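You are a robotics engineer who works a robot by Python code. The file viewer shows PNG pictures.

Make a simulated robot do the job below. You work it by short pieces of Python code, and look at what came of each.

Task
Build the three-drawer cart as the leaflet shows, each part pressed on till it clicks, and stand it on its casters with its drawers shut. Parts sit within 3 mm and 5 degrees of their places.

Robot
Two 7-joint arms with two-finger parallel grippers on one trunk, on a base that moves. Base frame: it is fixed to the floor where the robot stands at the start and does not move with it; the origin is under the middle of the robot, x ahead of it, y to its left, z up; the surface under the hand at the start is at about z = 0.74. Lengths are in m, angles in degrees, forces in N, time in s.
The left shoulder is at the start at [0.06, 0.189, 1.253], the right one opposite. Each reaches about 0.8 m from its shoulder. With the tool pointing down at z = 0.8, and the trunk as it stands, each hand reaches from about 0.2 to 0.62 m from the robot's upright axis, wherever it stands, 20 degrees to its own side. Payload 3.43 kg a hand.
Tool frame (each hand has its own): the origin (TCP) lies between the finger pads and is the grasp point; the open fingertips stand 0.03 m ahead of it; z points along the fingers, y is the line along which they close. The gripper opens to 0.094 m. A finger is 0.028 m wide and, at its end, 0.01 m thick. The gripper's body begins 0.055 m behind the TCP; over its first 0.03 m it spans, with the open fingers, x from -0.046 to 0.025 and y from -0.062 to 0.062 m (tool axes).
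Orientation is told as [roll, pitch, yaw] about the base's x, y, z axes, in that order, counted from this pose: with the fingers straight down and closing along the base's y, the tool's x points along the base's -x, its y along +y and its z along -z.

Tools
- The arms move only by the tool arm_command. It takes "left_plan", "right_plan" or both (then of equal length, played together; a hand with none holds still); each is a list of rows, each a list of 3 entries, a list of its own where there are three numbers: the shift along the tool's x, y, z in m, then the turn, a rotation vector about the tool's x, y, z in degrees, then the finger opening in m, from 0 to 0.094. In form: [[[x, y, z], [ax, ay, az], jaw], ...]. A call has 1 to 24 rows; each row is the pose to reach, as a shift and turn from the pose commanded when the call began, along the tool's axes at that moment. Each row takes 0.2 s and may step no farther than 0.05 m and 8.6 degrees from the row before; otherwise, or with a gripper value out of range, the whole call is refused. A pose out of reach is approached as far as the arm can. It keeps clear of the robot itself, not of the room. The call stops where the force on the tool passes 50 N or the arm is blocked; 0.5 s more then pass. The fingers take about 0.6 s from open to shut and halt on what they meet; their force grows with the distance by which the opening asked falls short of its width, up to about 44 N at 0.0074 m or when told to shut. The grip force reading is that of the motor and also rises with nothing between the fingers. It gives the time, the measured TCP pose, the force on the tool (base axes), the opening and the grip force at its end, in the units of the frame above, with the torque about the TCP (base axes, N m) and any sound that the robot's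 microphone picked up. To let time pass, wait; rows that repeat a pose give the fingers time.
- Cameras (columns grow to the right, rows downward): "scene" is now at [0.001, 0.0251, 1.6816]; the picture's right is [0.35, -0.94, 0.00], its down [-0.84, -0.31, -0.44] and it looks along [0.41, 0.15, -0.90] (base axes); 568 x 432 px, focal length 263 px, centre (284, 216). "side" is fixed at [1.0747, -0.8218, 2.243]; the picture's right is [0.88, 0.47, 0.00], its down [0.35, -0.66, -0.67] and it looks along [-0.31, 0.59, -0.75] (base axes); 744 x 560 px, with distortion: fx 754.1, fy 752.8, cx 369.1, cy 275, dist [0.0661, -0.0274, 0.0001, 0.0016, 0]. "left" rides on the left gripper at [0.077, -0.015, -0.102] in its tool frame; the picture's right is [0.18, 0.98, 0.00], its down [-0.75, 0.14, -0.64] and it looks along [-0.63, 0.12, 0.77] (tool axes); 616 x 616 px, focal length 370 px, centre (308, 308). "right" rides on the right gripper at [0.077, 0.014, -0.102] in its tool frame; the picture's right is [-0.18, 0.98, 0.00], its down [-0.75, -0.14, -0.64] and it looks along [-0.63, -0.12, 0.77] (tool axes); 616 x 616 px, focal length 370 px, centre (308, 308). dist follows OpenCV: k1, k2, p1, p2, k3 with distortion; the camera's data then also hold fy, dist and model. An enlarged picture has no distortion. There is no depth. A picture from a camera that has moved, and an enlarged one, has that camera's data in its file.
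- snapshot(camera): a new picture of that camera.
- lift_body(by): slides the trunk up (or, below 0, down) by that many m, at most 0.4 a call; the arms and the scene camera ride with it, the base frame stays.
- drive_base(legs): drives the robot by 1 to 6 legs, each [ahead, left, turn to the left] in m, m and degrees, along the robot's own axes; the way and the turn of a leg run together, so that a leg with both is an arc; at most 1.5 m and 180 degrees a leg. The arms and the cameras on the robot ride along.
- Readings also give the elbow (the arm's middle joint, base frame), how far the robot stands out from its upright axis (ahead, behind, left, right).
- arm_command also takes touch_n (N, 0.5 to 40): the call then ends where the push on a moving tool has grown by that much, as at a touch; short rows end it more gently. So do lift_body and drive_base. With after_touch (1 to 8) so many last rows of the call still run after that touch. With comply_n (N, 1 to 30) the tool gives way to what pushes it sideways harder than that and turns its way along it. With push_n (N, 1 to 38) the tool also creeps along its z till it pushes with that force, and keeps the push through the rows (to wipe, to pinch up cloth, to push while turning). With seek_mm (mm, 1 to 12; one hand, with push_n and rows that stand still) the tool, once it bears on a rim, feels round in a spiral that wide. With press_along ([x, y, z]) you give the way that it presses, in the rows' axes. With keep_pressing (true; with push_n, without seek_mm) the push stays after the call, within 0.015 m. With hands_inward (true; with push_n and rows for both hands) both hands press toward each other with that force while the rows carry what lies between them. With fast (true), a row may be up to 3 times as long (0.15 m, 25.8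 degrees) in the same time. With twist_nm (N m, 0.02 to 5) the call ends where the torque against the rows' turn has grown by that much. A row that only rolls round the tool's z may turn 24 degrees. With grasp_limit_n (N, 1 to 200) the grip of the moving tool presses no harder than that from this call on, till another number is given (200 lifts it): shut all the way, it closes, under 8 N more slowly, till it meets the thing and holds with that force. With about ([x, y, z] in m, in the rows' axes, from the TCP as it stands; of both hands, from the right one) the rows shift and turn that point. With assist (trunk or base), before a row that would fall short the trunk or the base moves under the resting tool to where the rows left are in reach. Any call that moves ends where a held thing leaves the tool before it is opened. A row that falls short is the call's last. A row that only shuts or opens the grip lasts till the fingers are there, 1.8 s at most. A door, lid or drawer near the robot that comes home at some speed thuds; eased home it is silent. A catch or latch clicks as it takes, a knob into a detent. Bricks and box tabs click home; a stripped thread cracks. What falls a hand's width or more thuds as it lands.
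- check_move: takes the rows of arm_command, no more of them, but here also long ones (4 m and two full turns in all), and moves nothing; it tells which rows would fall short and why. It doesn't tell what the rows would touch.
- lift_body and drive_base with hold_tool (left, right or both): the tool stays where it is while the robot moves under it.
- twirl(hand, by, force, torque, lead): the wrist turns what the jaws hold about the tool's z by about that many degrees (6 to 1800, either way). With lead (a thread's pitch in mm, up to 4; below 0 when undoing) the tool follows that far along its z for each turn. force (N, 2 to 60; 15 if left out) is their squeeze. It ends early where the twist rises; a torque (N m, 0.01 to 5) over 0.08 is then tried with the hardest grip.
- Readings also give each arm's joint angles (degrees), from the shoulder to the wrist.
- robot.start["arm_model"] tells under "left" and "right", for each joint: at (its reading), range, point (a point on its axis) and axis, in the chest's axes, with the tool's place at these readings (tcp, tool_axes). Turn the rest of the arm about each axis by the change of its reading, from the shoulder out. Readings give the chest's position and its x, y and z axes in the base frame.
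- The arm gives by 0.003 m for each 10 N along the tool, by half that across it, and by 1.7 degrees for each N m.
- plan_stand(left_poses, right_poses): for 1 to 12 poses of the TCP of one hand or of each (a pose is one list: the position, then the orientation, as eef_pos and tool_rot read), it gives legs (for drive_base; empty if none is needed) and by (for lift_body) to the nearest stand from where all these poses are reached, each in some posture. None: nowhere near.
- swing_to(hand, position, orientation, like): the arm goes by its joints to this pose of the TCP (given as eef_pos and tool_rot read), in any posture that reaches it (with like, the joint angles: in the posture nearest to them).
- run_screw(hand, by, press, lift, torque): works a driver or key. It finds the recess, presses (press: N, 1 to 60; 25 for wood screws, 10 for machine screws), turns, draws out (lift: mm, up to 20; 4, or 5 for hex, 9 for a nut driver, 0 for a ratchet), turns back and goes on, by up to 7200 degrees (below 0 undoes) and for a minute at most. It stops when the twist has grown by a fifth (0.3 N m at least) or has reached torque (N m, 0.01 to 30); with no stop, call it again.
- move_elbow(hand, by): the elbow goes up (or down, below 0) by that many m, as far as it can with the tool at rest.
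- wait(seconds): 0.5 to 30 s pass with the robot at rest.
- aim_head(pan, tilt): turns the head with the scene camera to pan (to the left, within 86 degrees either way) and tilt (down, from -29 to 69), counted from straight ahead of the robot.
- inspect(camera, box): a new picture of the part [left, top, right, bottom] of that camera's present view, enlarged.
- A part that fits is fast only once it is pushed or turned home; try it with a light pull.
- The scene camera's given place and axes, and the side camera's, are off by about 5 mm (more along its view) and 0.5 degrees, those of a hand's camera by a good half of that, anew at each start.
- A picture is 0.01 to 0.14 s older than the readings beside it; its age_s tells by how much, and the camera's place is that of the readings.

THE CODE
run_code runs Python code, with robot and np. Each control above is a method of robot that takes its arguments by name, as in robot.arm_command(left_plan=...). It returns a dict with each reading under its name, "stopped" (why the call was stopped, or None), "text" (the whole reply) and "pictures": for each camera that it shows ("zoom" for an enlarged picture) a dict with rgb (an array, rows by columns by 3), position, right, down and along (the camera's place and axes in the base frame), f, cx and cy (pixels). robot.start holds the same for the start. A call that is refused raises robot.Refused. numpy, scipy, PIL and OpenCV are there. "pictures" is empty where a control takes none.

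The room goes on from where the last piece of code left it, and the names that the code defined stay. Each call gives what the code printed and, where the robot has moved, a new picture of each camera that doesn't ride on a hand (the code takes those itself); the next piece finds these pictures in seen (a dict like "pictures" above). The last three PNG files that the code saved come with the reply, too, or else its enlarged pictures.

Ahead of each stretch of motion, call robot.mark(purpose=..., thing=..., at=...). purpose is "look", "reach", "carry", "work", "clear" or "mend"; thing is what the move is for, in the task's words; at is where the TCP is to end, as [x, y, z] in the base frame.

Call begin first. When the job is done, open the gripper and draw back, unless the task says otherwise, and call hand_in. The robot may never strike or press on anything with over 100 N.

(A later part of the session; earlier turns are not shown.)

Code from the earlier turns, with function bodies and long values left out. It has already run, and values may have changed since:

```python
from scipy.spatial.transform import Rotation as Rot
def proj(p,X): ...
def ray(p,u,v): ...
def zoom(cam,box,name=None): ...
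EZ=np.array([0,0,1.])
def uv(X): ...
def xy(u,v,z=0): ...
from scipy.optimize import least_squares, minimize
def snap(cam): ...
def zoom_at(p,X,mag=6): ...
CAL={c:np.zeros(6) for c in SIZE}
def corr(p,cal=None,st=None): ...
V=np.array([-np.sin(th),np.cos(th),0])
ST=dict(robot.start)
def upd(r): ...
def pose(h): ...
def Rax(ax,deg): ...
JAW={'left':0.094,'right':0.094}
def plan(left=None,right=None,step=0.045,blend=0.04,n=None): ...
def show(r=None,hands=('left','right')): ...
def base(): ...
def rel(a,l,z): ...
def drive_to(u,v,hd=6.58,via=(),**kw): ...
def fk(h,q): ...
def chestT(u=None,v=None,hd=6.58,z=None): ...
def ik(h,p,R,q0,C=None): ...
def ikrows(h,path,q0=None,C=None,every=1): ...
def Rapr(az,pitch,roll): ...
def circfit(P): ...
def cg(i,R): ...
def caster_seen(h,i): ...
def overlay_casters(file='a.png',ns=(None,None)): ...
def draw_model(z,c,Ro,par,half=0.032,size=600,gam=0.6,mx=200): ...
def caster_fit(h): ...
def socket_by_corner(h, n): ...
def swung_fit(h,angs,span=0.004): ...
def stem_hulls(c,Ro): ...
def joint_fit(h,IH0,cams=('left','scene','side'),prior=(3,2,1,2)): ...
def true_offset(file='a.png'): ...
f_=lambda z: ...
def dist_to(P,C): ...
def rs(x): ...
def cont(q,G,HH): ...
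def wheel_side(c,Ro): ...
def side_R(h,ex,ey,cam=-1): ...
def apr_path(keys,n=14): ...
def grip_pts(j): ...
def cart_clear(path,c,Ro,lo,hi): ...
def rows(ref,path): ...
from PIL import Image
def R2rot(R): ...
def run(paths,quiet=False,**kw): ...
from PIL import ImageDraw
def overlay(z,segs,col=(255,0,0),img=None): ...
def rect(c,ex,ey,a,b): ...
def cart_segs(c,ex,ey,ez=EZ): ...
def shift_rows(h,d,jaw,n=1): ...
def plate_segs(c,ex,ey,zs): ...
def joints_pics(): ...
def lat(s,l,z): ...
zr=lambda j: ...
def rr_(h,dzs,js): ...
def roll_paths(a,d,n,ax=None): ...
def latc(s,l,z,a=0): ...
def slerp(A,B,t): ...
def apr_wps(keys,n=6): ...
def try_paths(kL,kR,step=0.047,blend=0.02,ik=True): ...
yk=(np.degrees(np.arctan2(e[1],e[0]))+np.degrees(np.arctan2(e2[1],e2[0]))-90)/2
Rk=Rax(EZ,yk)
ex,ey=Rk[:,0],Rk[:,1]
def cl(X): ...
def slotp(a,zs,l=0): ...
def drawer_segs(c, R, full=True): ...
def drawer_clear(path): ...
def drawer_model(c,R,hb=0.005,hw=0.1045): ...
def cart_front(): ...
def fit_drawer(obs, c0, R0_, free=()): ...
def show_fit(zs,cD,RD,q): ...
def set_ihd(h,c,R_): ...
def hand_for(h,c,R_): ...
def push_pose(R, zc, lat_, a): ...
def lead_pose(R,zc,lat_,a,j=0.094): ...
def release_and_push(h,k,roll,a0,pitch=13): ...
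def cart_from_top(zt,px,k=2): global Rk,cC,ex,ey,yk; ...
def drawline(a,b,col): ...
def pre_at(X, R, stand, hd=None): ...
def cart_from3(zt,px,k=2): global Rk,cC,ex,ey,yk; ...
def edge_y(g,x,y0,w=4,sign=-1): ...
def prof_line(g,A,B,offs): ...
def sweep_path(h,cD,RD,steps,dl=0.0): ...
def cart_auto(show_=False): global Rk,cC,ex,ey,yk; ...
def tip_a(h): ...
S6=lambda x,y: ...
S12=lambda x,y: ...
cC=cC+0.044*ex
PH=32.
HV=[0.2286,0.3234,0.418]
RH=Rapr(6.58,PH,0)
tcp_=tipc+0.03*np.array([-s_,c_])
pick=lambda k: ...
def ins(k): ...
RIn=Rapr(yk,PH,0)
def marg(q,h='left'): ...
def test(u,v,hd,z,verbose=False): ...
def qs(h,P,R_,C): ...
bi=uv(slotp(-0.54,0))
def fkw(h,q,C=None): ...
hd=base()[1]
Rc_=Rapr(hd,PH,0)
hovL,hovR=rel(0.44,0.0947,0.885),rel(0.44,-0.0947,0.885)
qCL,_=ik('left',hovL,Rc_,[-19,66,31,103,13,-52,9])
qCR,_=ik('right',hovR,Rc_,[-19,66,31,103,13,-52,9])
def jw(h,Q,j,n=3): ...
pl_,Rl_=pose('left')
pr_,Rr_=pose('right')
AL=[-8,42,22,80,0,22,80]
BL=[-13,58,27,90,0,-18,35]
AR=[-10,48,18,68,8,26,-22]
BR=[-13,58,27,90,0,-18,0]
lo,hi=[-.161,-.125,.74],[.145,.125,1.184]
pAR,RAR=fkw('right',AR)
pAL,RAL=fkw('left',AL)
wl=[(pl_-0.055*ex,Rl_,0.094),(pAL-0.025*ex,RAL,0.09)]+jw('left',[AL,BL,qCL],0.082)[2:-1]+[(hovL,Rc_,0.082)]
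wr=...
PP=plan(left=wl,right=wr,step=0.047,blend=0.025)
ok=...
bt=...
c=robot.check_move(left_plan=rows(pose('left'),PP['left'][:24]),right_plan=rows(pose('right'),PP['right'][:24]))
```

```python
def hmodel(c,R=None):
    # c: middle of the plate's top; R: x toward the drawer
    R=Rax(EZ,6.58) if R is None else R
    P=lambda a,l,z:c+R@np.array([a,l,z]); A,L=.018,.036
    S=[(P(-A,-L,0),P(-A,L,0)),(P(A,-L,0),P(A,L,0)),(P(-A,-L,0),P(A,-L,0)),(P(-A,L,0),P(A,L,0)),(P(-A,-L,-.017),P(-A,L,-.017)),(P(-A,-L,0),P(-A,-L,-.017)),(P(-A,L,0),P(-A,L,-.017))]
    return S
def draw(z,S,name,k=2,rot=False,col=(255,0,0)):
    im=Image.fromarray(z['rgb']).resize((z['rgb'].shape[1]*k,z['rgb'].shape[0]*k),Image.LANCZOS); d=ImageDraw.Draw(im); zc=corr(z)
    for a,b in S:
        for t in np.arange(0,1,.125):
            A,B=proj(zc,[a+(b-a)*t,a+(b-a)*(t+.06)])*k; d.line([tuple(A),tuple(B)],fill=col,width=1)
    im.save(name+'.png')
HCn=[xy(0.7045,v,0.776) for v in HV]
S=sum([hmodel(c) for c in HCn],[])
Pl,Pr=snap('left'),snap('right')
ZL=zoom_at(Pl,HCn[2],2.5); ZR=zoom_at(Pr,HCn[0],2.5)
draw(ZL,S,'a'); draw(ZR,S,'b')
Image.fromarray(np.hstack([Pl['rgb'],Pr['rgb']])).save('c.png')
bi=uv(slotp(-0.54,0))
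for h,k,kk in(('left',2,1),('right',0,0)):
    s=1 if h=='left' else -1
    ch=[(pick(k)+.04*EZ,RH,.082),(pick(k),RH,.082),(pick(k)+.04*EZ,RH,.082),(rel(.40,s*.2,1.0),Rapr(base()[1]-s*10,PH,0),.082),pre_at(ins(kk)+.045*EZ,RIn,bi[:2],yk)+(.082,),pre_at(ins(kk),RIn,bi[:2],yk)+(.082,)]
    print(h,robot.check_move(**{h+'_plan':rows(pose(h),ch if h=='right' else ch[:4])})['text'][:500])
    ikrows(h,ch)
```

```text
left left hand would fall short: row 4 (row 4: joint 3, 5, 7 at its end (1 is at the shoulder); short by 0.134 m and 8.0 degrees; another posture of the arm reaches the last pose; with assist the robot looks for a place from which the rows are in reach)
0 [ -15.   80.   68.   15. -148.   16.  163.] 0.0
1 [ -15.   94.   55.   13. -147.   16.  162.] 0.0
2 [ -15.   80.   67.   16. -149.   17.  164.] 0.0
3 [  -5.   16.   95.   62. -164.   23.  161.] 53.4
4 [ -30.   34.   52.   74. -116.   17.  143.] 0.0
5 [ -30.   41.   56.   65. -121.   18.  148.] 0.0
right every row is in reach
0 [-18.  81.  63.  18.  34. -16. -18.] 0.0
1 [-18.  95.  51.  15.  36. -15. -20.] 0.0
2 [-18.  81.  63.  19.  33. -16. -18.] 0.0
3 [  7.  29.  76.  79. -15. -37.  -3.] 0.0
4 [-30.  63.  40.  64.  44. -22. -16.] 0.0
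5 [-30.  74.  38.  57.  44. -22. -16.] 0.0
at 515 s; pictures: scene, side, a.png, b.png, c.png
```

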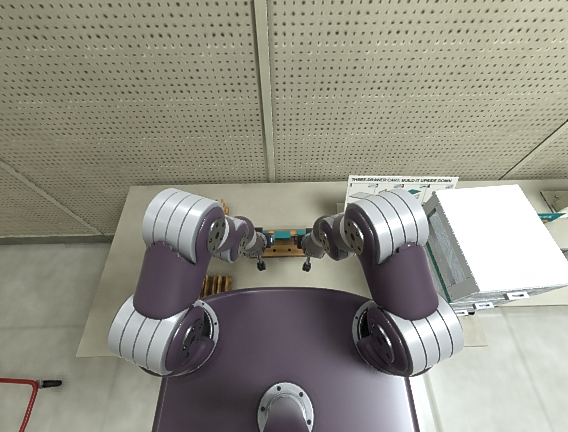

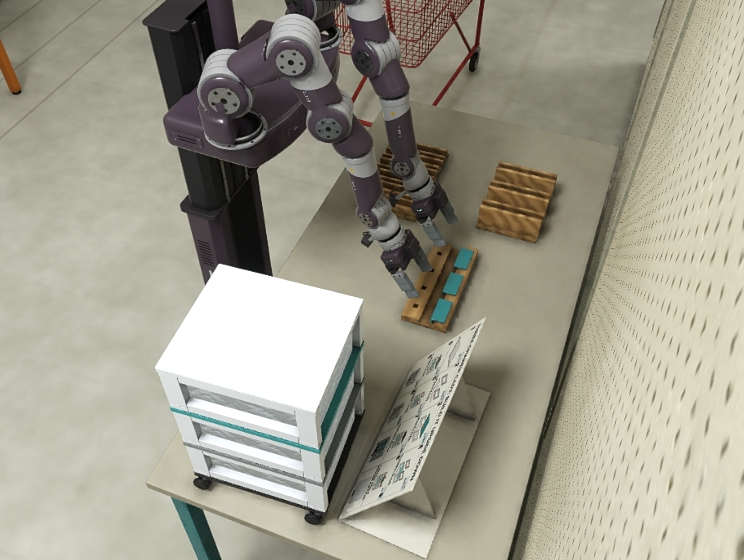

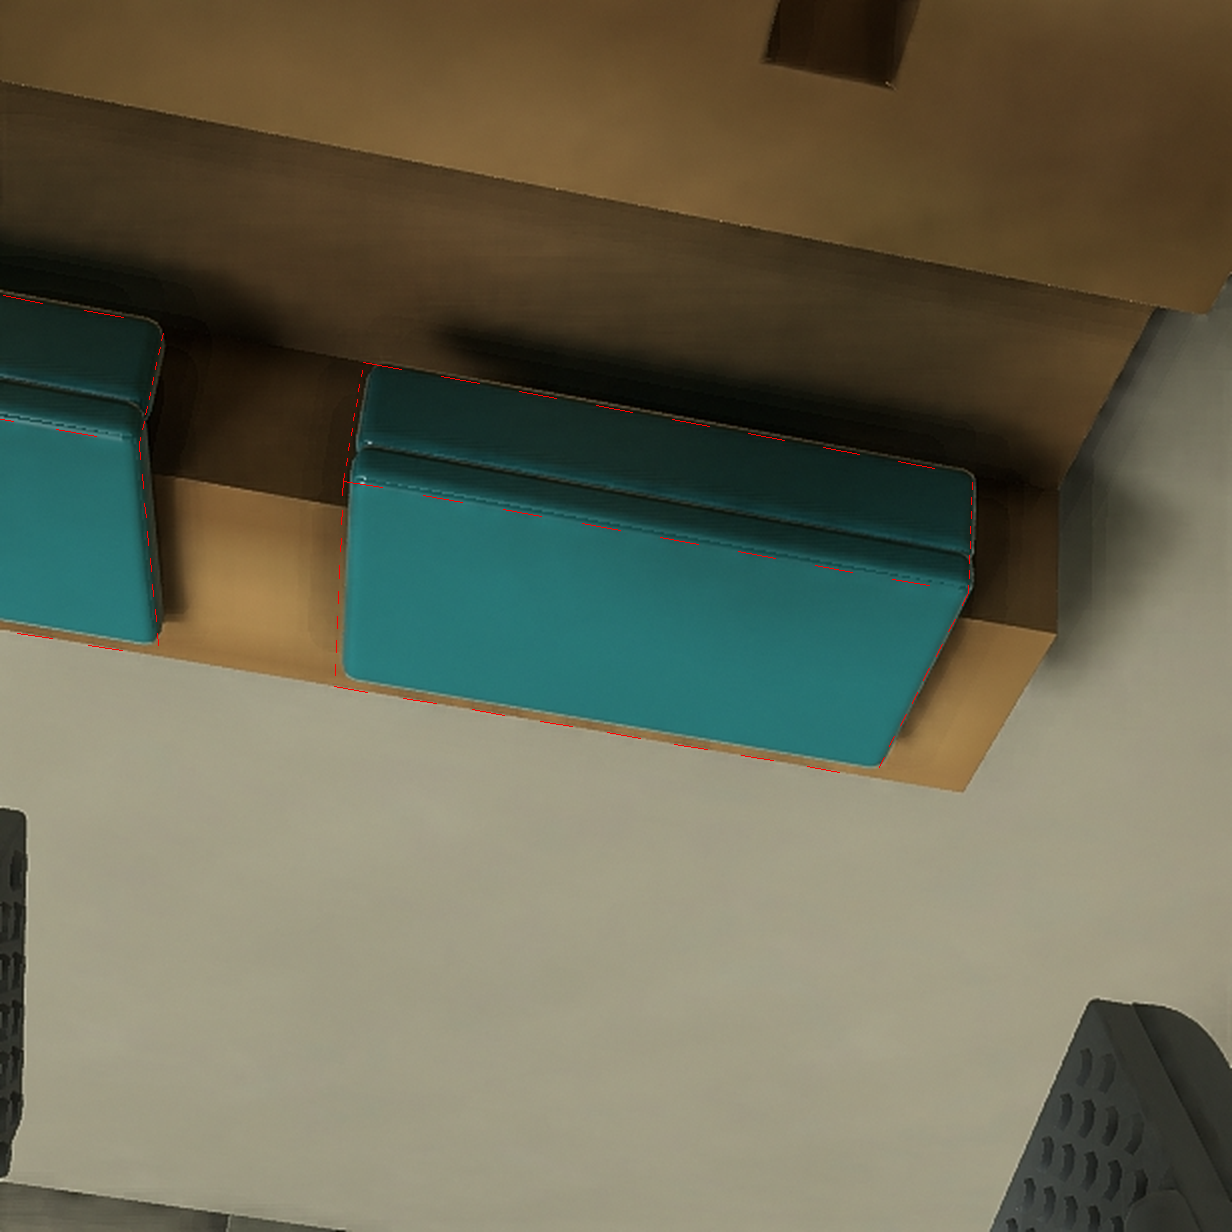

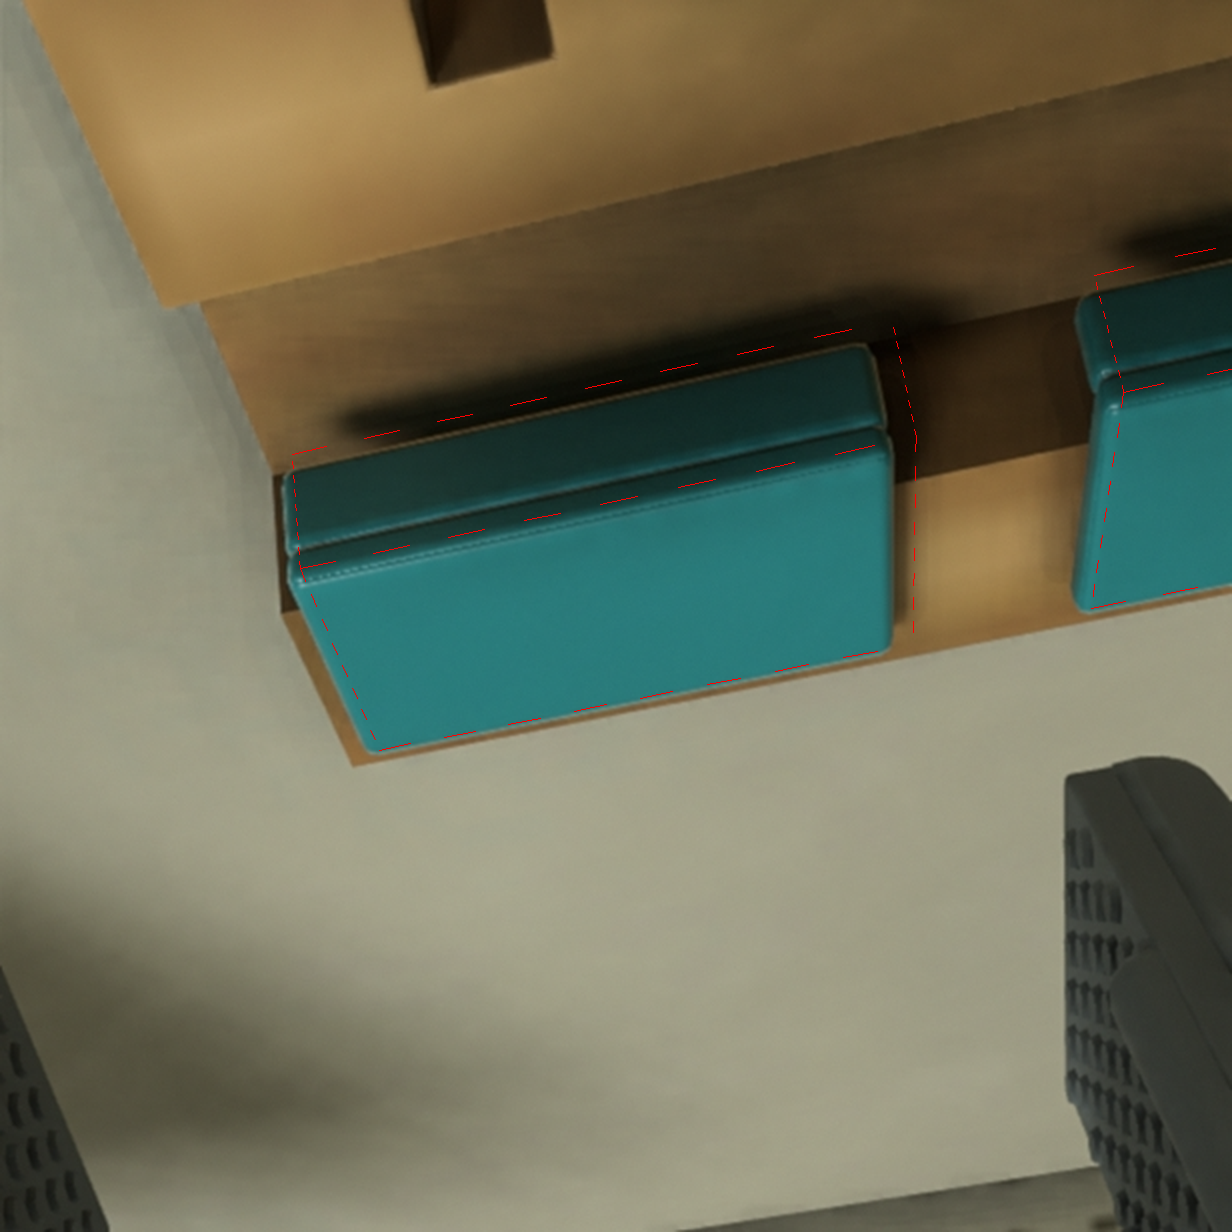

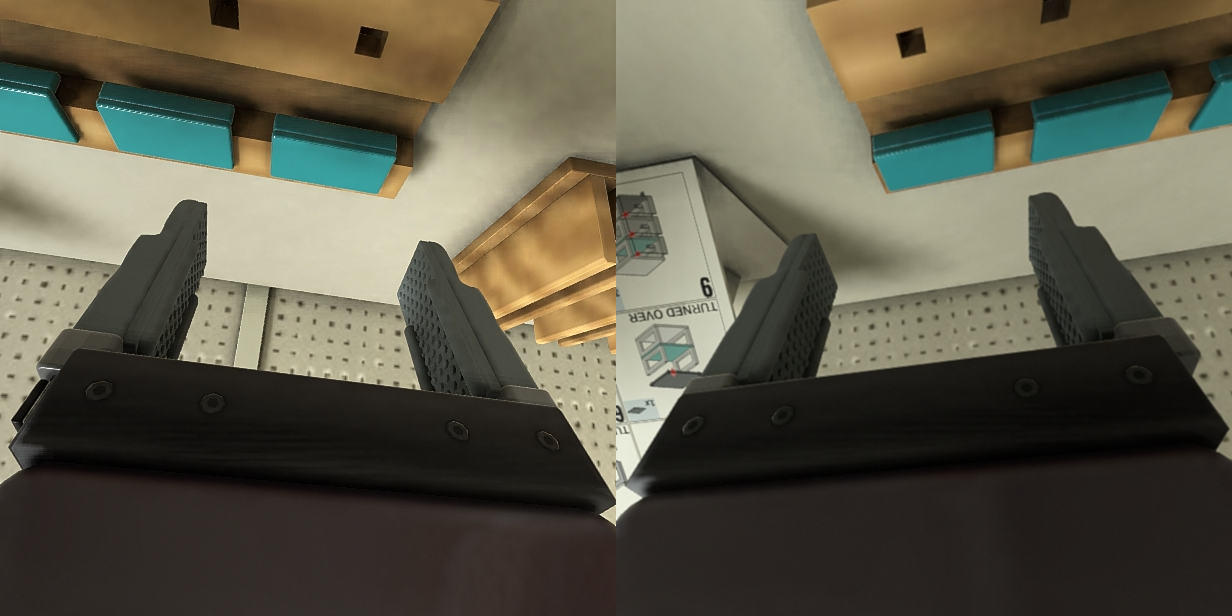

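```python
for h,P_,nm in(('left',Pl,'a'),('right',Pr,'b')):
    p,R=pose(h); w=ST[h+'_width']/2
    T=lambda x,y,z:p+R@np.array([x,y,z])
    S=[]
    for s in(-1,1): S+=[(T(.014,s*w,.03),T(-.014,s*w,.03)),(T(.014,s*w,.03),T(.014,s*w,-.02)),(T(-.014,s*w,.03),T(-.014,s*w,-.02))]
    z=zoom_at(P_,T(0,0,.015),2); draw(z,S,nm)
print(CAL)
```

```text
{'scene': array([-0.0013,  0.0028,  0.0057, -0.0052, -0.0013,  0.0029]), 'side': array([-0.0005, -0.0015,  0.0019, -0.0024,  0.0004,  0.0047]), 'left': array([-0.0022, -0.0008, -0.0019,  0.0056,  0.0028, -0.0008]), 'right': array([-0.001 ,  0.0016,  0.0001,  0.0006,  0.0014,  0.0007])}
at 515 s; pictures: a.png, b.png
```

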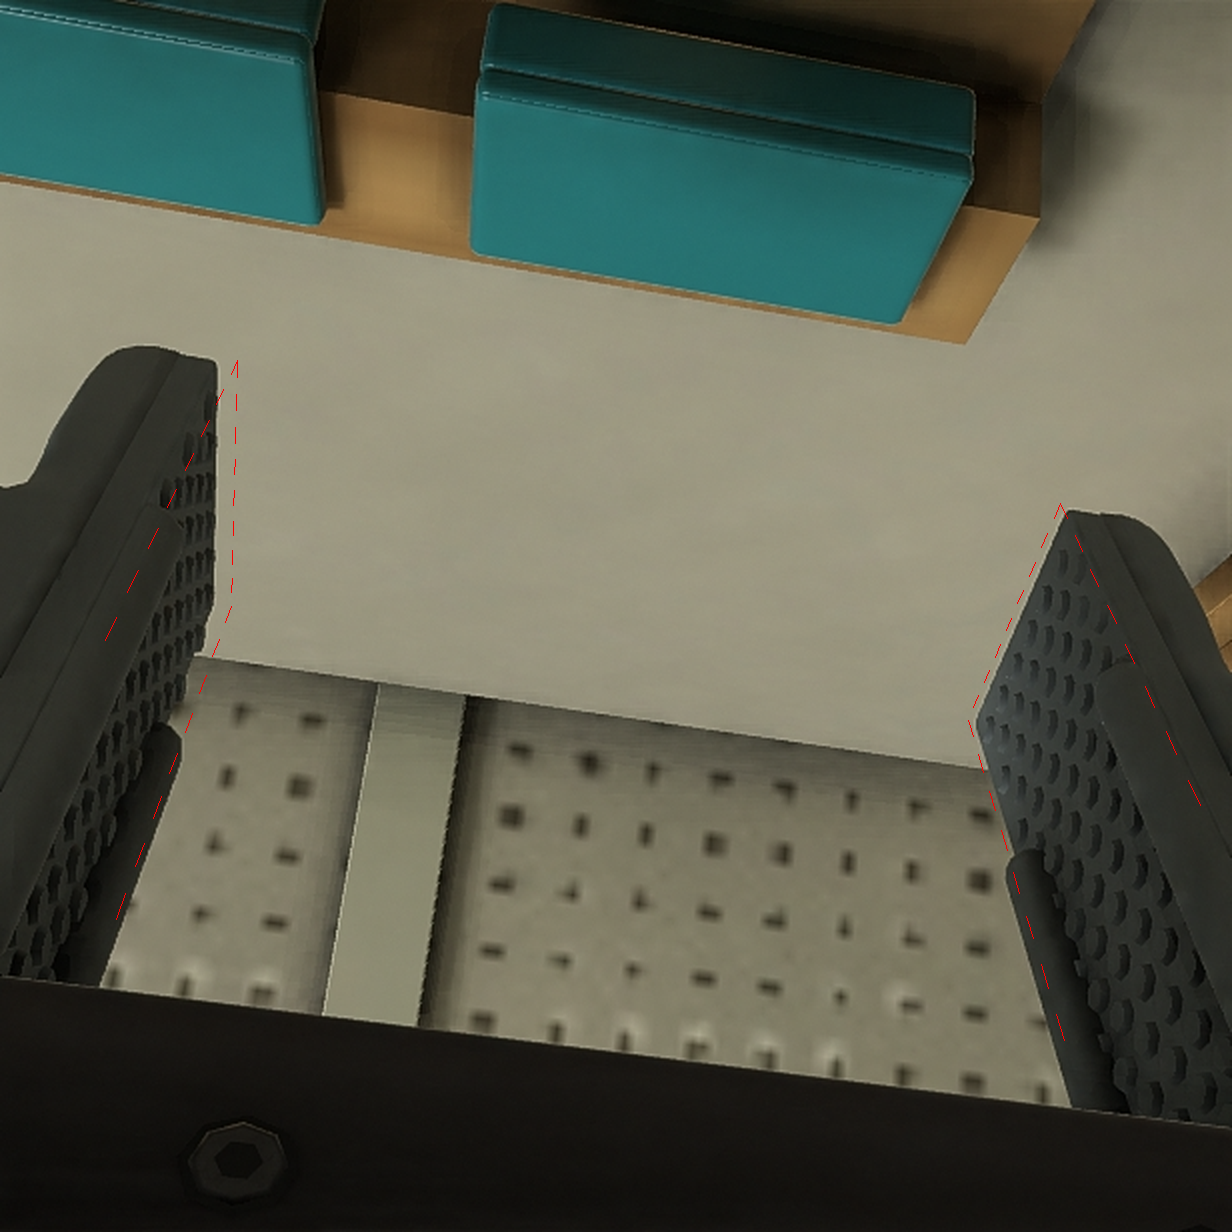

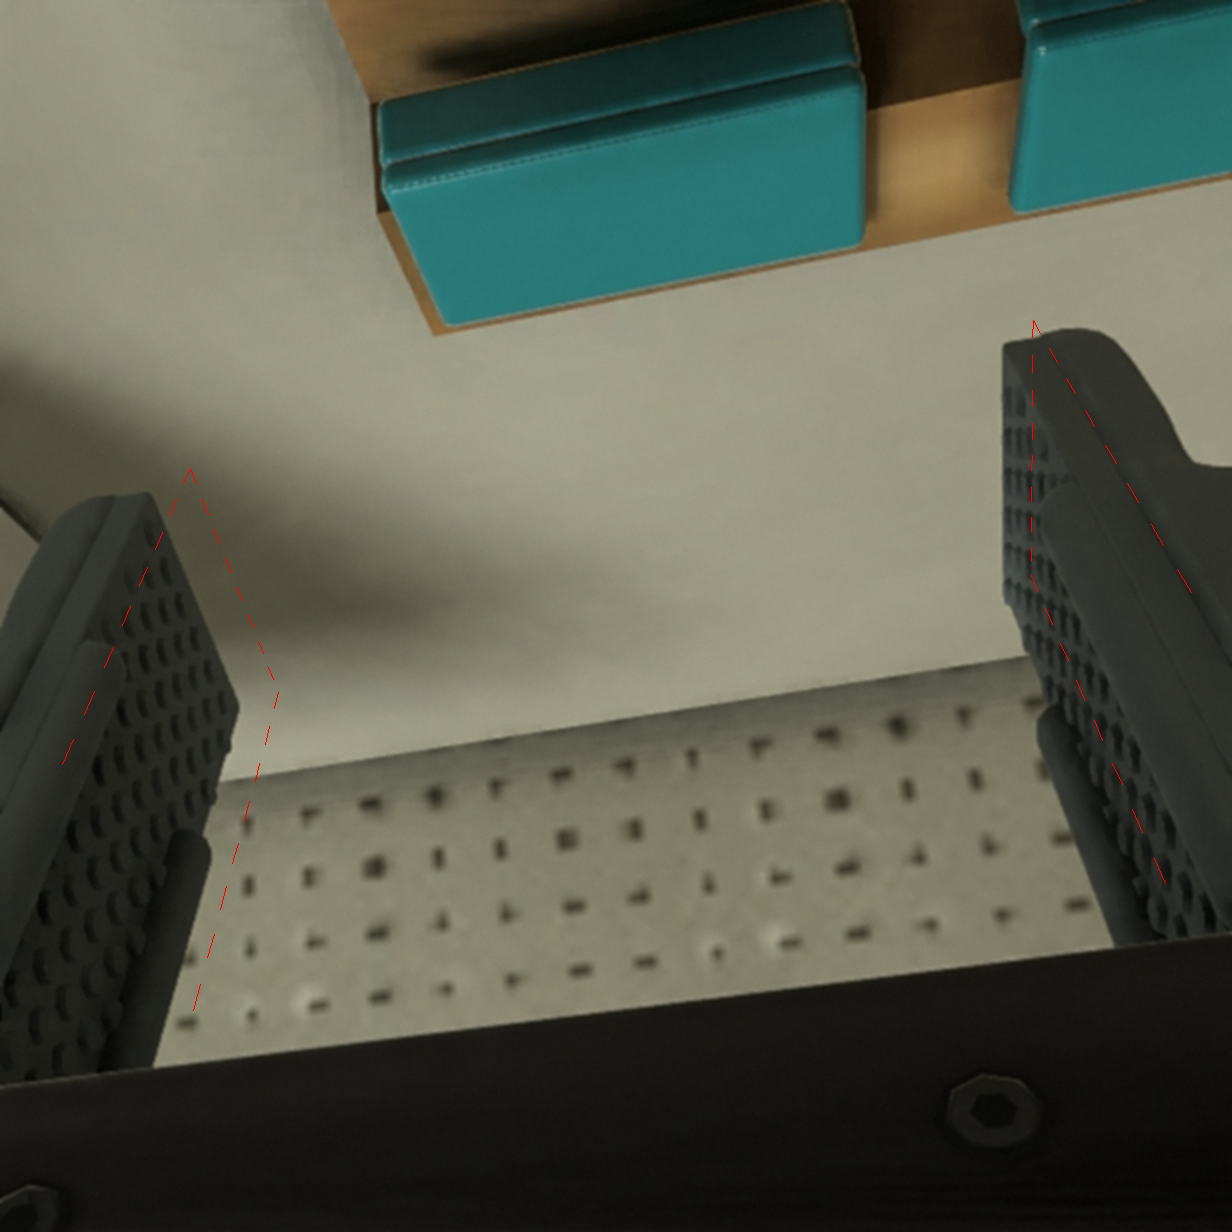

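```python
CAL['right']=CAL['right']+np.array([0.0035,-0.0023,0,0,0,0]); CAL['left']=CAL['left']+np.array([0.0006,-0.0004,0,0,0,0])
pk=lambda k:pick(k)+0.001*V-0.001*EZ
zt=RH[:,2]
PP=plan(left=[(pk(2)-0.035*zt,RH,0.082),(pk(2),RH,0.082)],right=[(pk(0)-0.035*zt,RH,0.082),(pk(0),RH,0.082)],step=0.022,blend=0.02)
c=robot.check_move(left_plan=rows(pose('left'),PP['left']),right_plan=rows(pose('right'),PP['right'])); print(len(PP['left']),c['text'][:300])
if 'every row' in c['text']:
    robot.mark(purpose='reach',thing='handles',at=[float(x) for x in pk(2)])
    r=run(PP)
    print(uv(pk(2)),uv(pk(0)))
    HCn=[xy(0.7045,v+0.001,0.775) for v in HV]
    S=sum([hmodel(c) for c in HCn],[])
    Pl,Pr=snap('left'),snap('right')
    ZL=zoom_at(Pl,HCn[2],2); ZR=zoom_at(Pr,HCn[0],2)
    draw(ZL,S,'a'); draw(ZR,S,'b')
    z=zoom('side',[390,236,390+124,236+93]); im=Image.fromarray(z['rgb']); im.resize((im.width*2,im.height*2),Image.LANCZOS).save('c.png')
```

```text
7 every row is in reach
L uv [0.6814 0.4161 0.7968] rot [ -0.3 -32.    6.3] F [0.8, 0.8, -0.7] T [0.0, -0.02, -0.03] w 0.0821 g 0.0 q [ -15.   94.   57.   11. -146.   15.  161.]
R uv [0.6808 0.2271 0.7987] rot [ -0.2 -31.8   6.4] F [-0.3, -0.2, 0.0] T [0.0, 0.02, 0.01] w 0.0822 g 0.0 q [-18.  95.  52.  15.  35. -15. -20.]
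  t 517.6 stopped: None | left joints allow a turn about the tool's z of: [350.0, -20.0] | right joints allow a turn about the tool's z of: [210.0, -170.0] | stops so far: 1, the hardest at 54 N
[0.681  0.419  0.7957] [0.681  0.2296 0.7957]
at 518 s; pictures: scene, side, a.png, b.png, c.png
```

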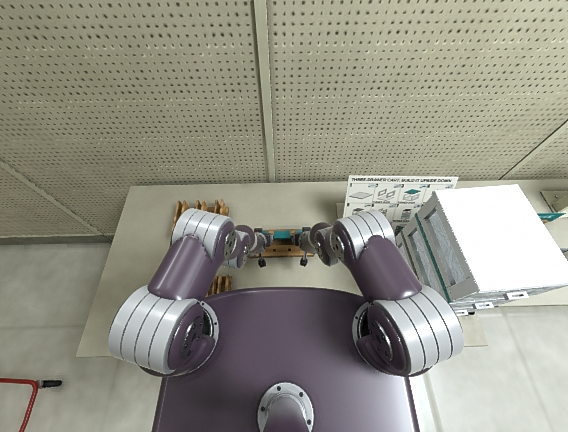

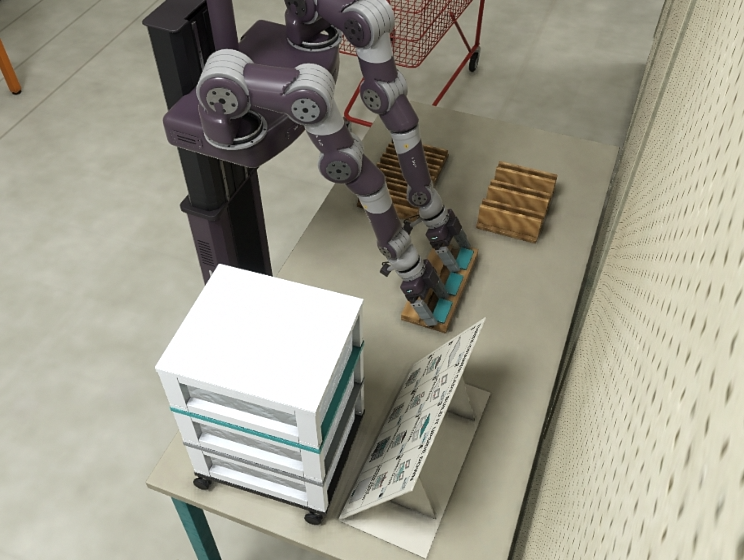

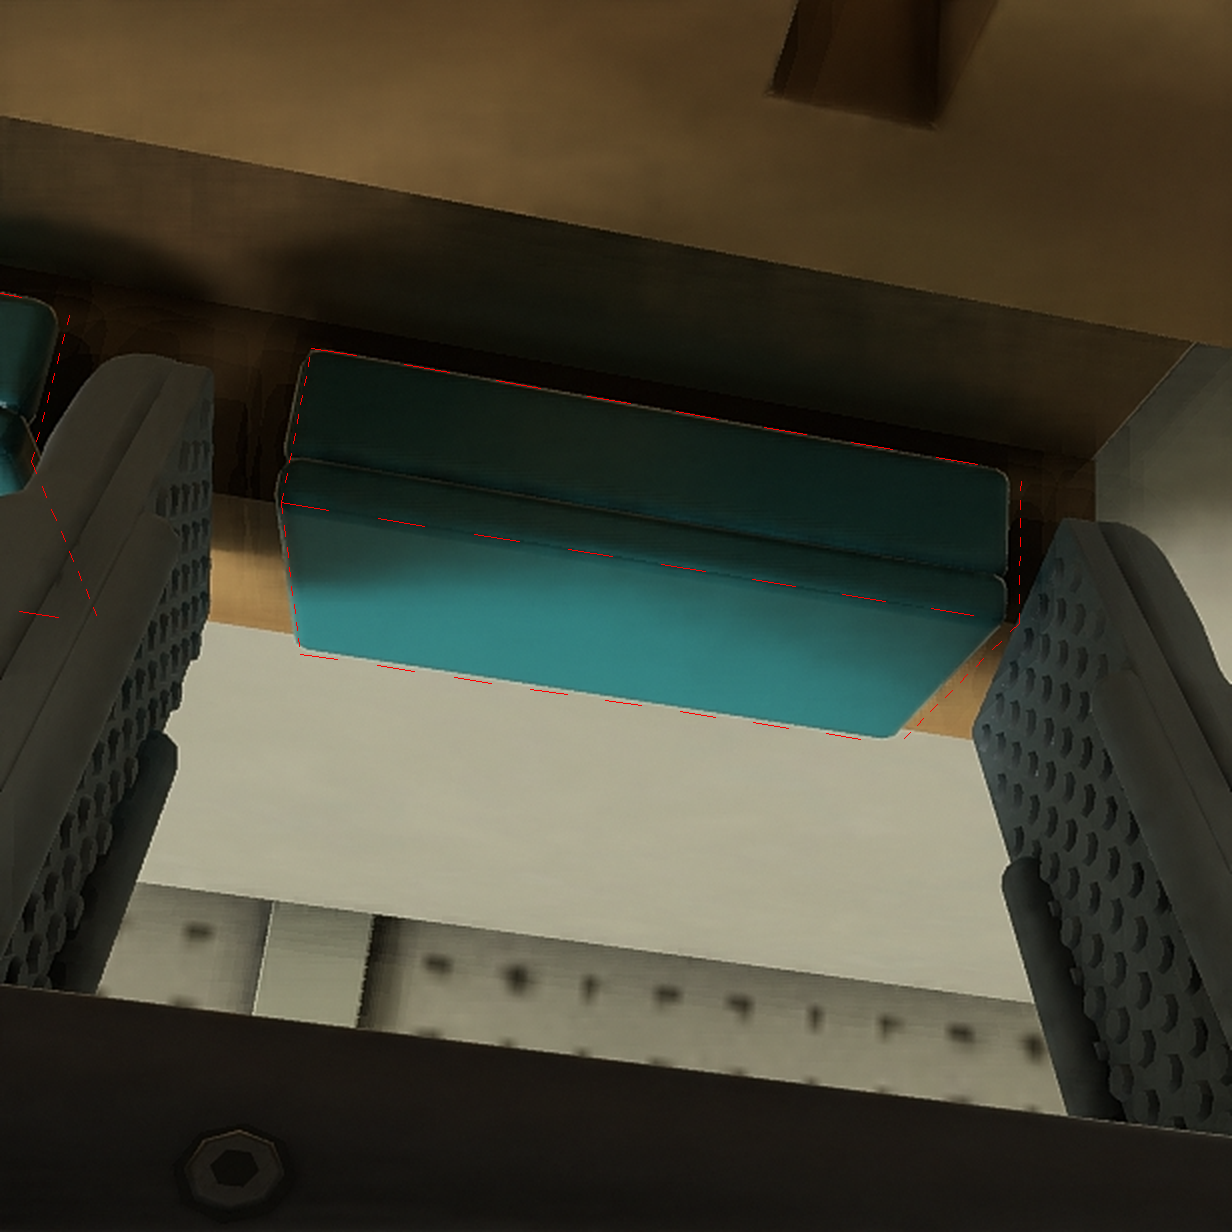

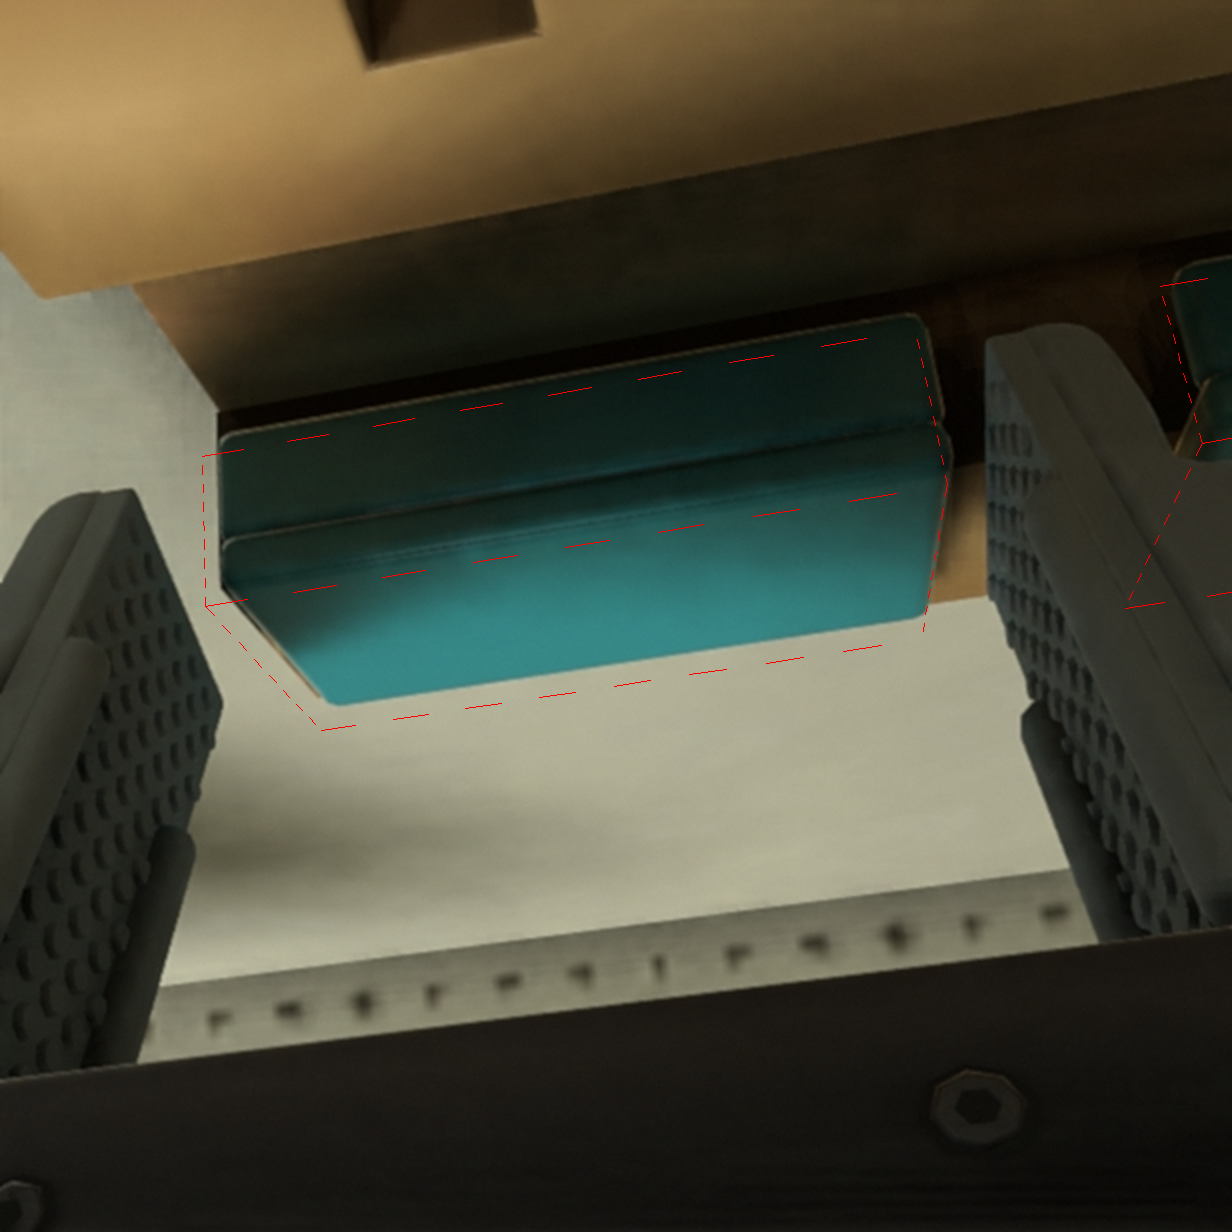

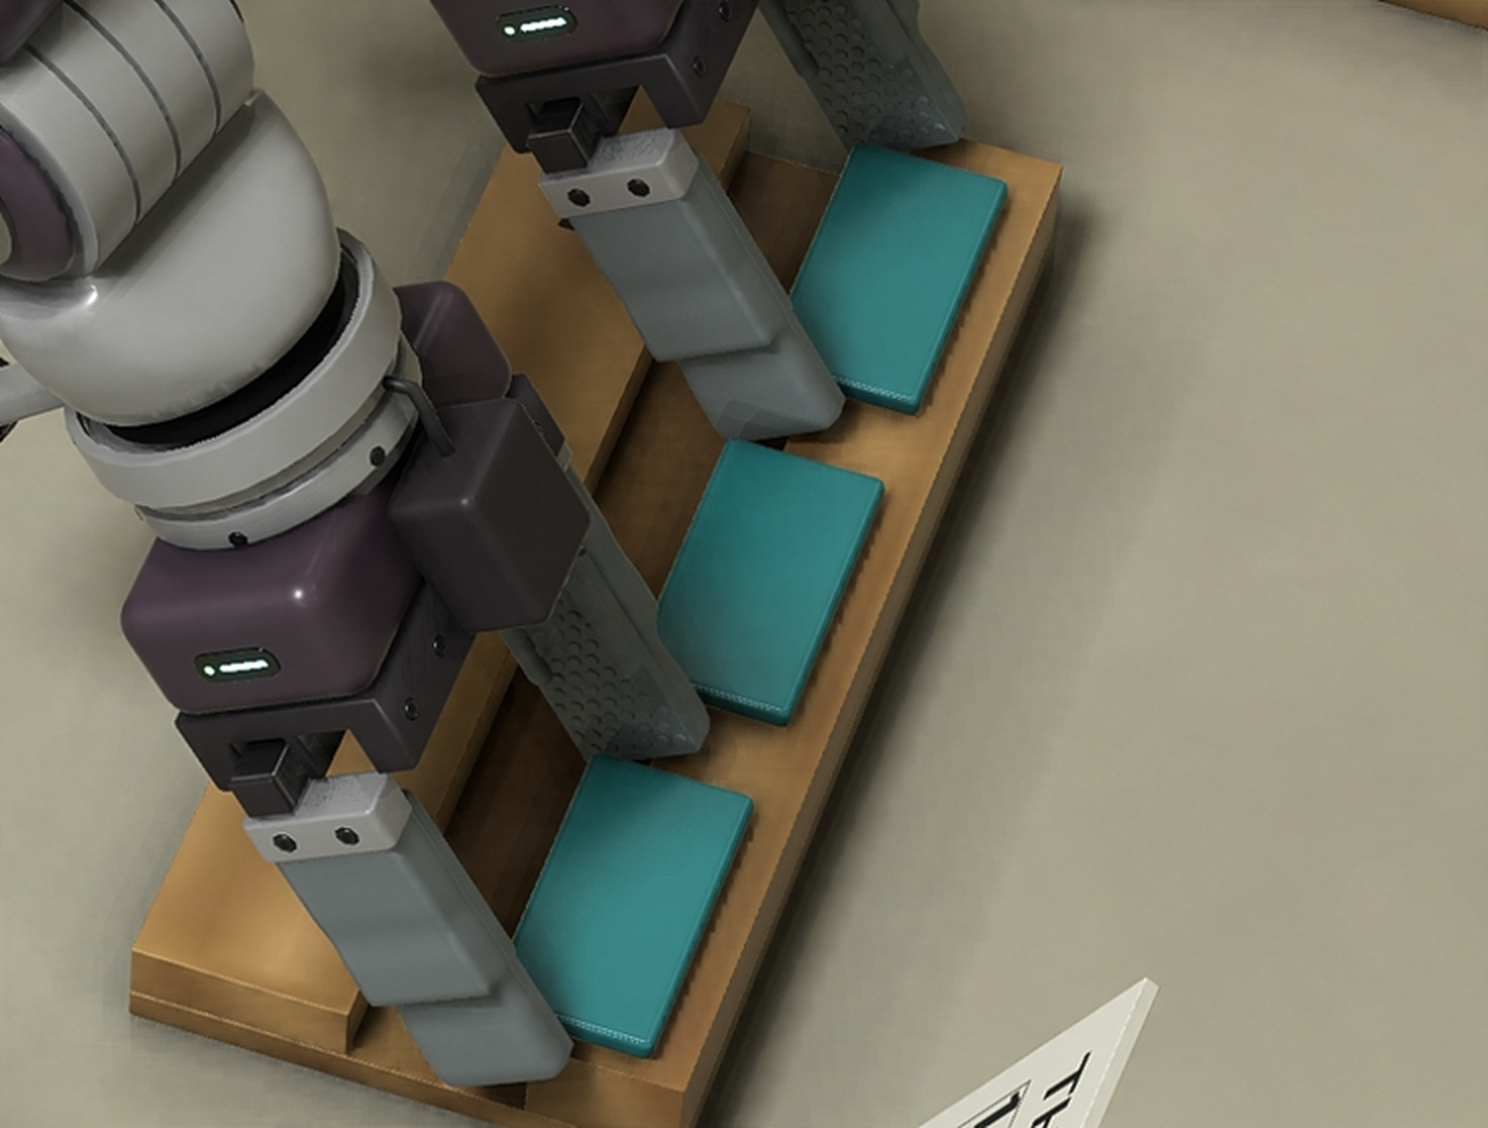

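```python
HD=dict(A=.018,L=.0358,H=.017,r=.0015)
def hedges(q):
    A,L,H,r=q['A']-q['r'],q['L']-q['r'],q['H']-q['r'],q['r']
    return {'far':((A,-L,-r),(A,L,-r)),'lip':((-A,-L,-H),(-A,L,-H)),'tR':((-A,-L,-r),(A,-L,-r)),'tL':((-A,L,-r),(A,L,-r)),'vR':((-A,-L,-r),(-A,-L,-H)),'vL':((-A,L,-r),(-A,L,-H))}
def hres(obs,c,R,q):
    E=hedges(q); out=[]; ctr=c+R@np.array([0,0,-.006])
    for z,k,nm,px in obs:
        o,d=ray(corr(z),px[0]/k,px[1]/k); a,b=[c+R@np.array(x) for x in E[nm]]
        n=np.cross(d,b-a); n/=np.linalg.norm(n)
        ref=ctr if nm[0]!='v' else c+R@np.array([-q['A'],0,-.008])
        if n@(ref-a)>0: n=-n
        out.append((n@(o-a)-q['r'])*1000)
    return np.array(out)
def fit_handle(obs,c0,R0_,wr=300,free=()):
    def m(x):
        q=dict(HD)
        for i,k in enumerate(free): q[k]=HD[k]+x[6+i]
        return c0+R0_@x[:3],R0_@Rot.from_rotvec(x[3:6]).as_matrix(),q
    s=least_squares(lambda x:np.r_[hres(obs,*m(x)),x[3:6]*wr,x[:3]*20],np.zeros(6+len(free)),x_scale=1e-3)
    c,R,q=m(s.x); print('res',np.round(s.fun[:len(obs)],2),'rot',np.round(np.degrees(s.x[3:6]),2),{k:round(q[k],4) for k in free}); return c,R,q
oL=[(ZL,2,'lip',(340,354)),(ZL,2,'lip',(980,467)),(ZL,2,'far',(330,653)),(ZL,2,'far',(870,736)),(ZL,2,'vR',(295,400)),(ZL,2,'tR',(289,580)),(ZL,2,'vL',(1007,520)),(ZL,2,'tL',(950,679))]
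oR=[(ZR,2,'lip',(250,430)),(ZR,2,'lip',(890,317)),(ZR,2,'far',(360,703)),(ZR,2,'far',(900,620)),(ZR,2,'vR',(220,490)),(ZR,2,'tR',(275,646)),(ZR,2,'vL',(936,375)),(ZR,2,'tL',(938,540))]
RU=Rax(EZ,6.58)
cL,_,_=fit_handle(oL,HCn[2],RU); cR,_,_=fit_handle(oR,HCn[0],RU)
print(uv(cL),uv(cR))
for h,c in(('left',cL),('right',cR)): print(h,np.round(RU.T@(pose(h)[0]-c)*1000,1),'wanted',np.round([(tcp_[0]-0.7045)*1000,0,(tcp_[1]-0.776)*1000],1))
```

```text
res [ 0.15  0.06 -0.02  0.07  0.05 -0.11 -0.27  0.25] rot [ 0.01 -0.   -0.  ] {}
res [ 0.16  0.03  0.    0.02 -0.27  0.26  0.01 -0.05] rot [ 0. -0. -0.] {}
[0.7036 0.4182 0.7752] [0.7034 0.2308 0.7732]
left [-22.2  -2.1  21.6] wanted [-23.5   0.   20.7]
right [-22.6  -3.8  25.5] wanted [-23.5   0.   20.7]
at 518 s; pictures: none, as the robot has not moved
```

```python
dl=RU@np.array([-0.0005,0.0021,-0.0008]); dr=RU@np.array([-0.0005,0.0036,-0.004])
def two(h,d):
    a=shift_rows(h,d,0.079,1)[0]; return [a,[a[0],a[1],0.0]]
r=upd(robot.arm_command(left_plan=two('left',dl),right_plan=two('right',dr))); JAW['left']=JAW['right']=0.0; show(r)
Pl,Pr=snap('left'),snap('right')
ZL=zoom_at(Pl,cL,2); ZR=zoom_at(Pr,cR,2)
draw(ZL,hmodel(cL),'a'); draw(ZR,hmodel(cR),'b')
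z=zoom('side',[390,236,390+124,236+93]); im=Image.fromarray(z['rgb']); im.resize((im.width*2,im.height*2),Image.LANCZOS).save('c.png')
```

```text
L uv [0.6815 0.4195 0.7958] rot [ -0.2 -32.3   6.7] F [1.1, -0.7, 2.6] T [0.03, -0.09, 0.02] w 0.071 g 43.6 q [ -15.   94.   57.   10. -146.   15.  161.]
R uv [0.6802 0.2299 0.7943] rot [ -0.3 -32.4   6.3] F [-1.4, -5.6, 6.9] T [0.02, -0.09, -0.14] w 0.0709 g 44.0 q [-18.  96.  50.  16.  36. -16. -20.]
  t 518.6 stopped: None | left joints allow a turn about the tool's z of: [350.0, -20.0] | right joints allow a turn about the tool's z of: [210.0, -170.0] | stops so far: 1, the hardest at 54 N
at 519 s; pictures: scene, side, a.png, b.png, c.png
```

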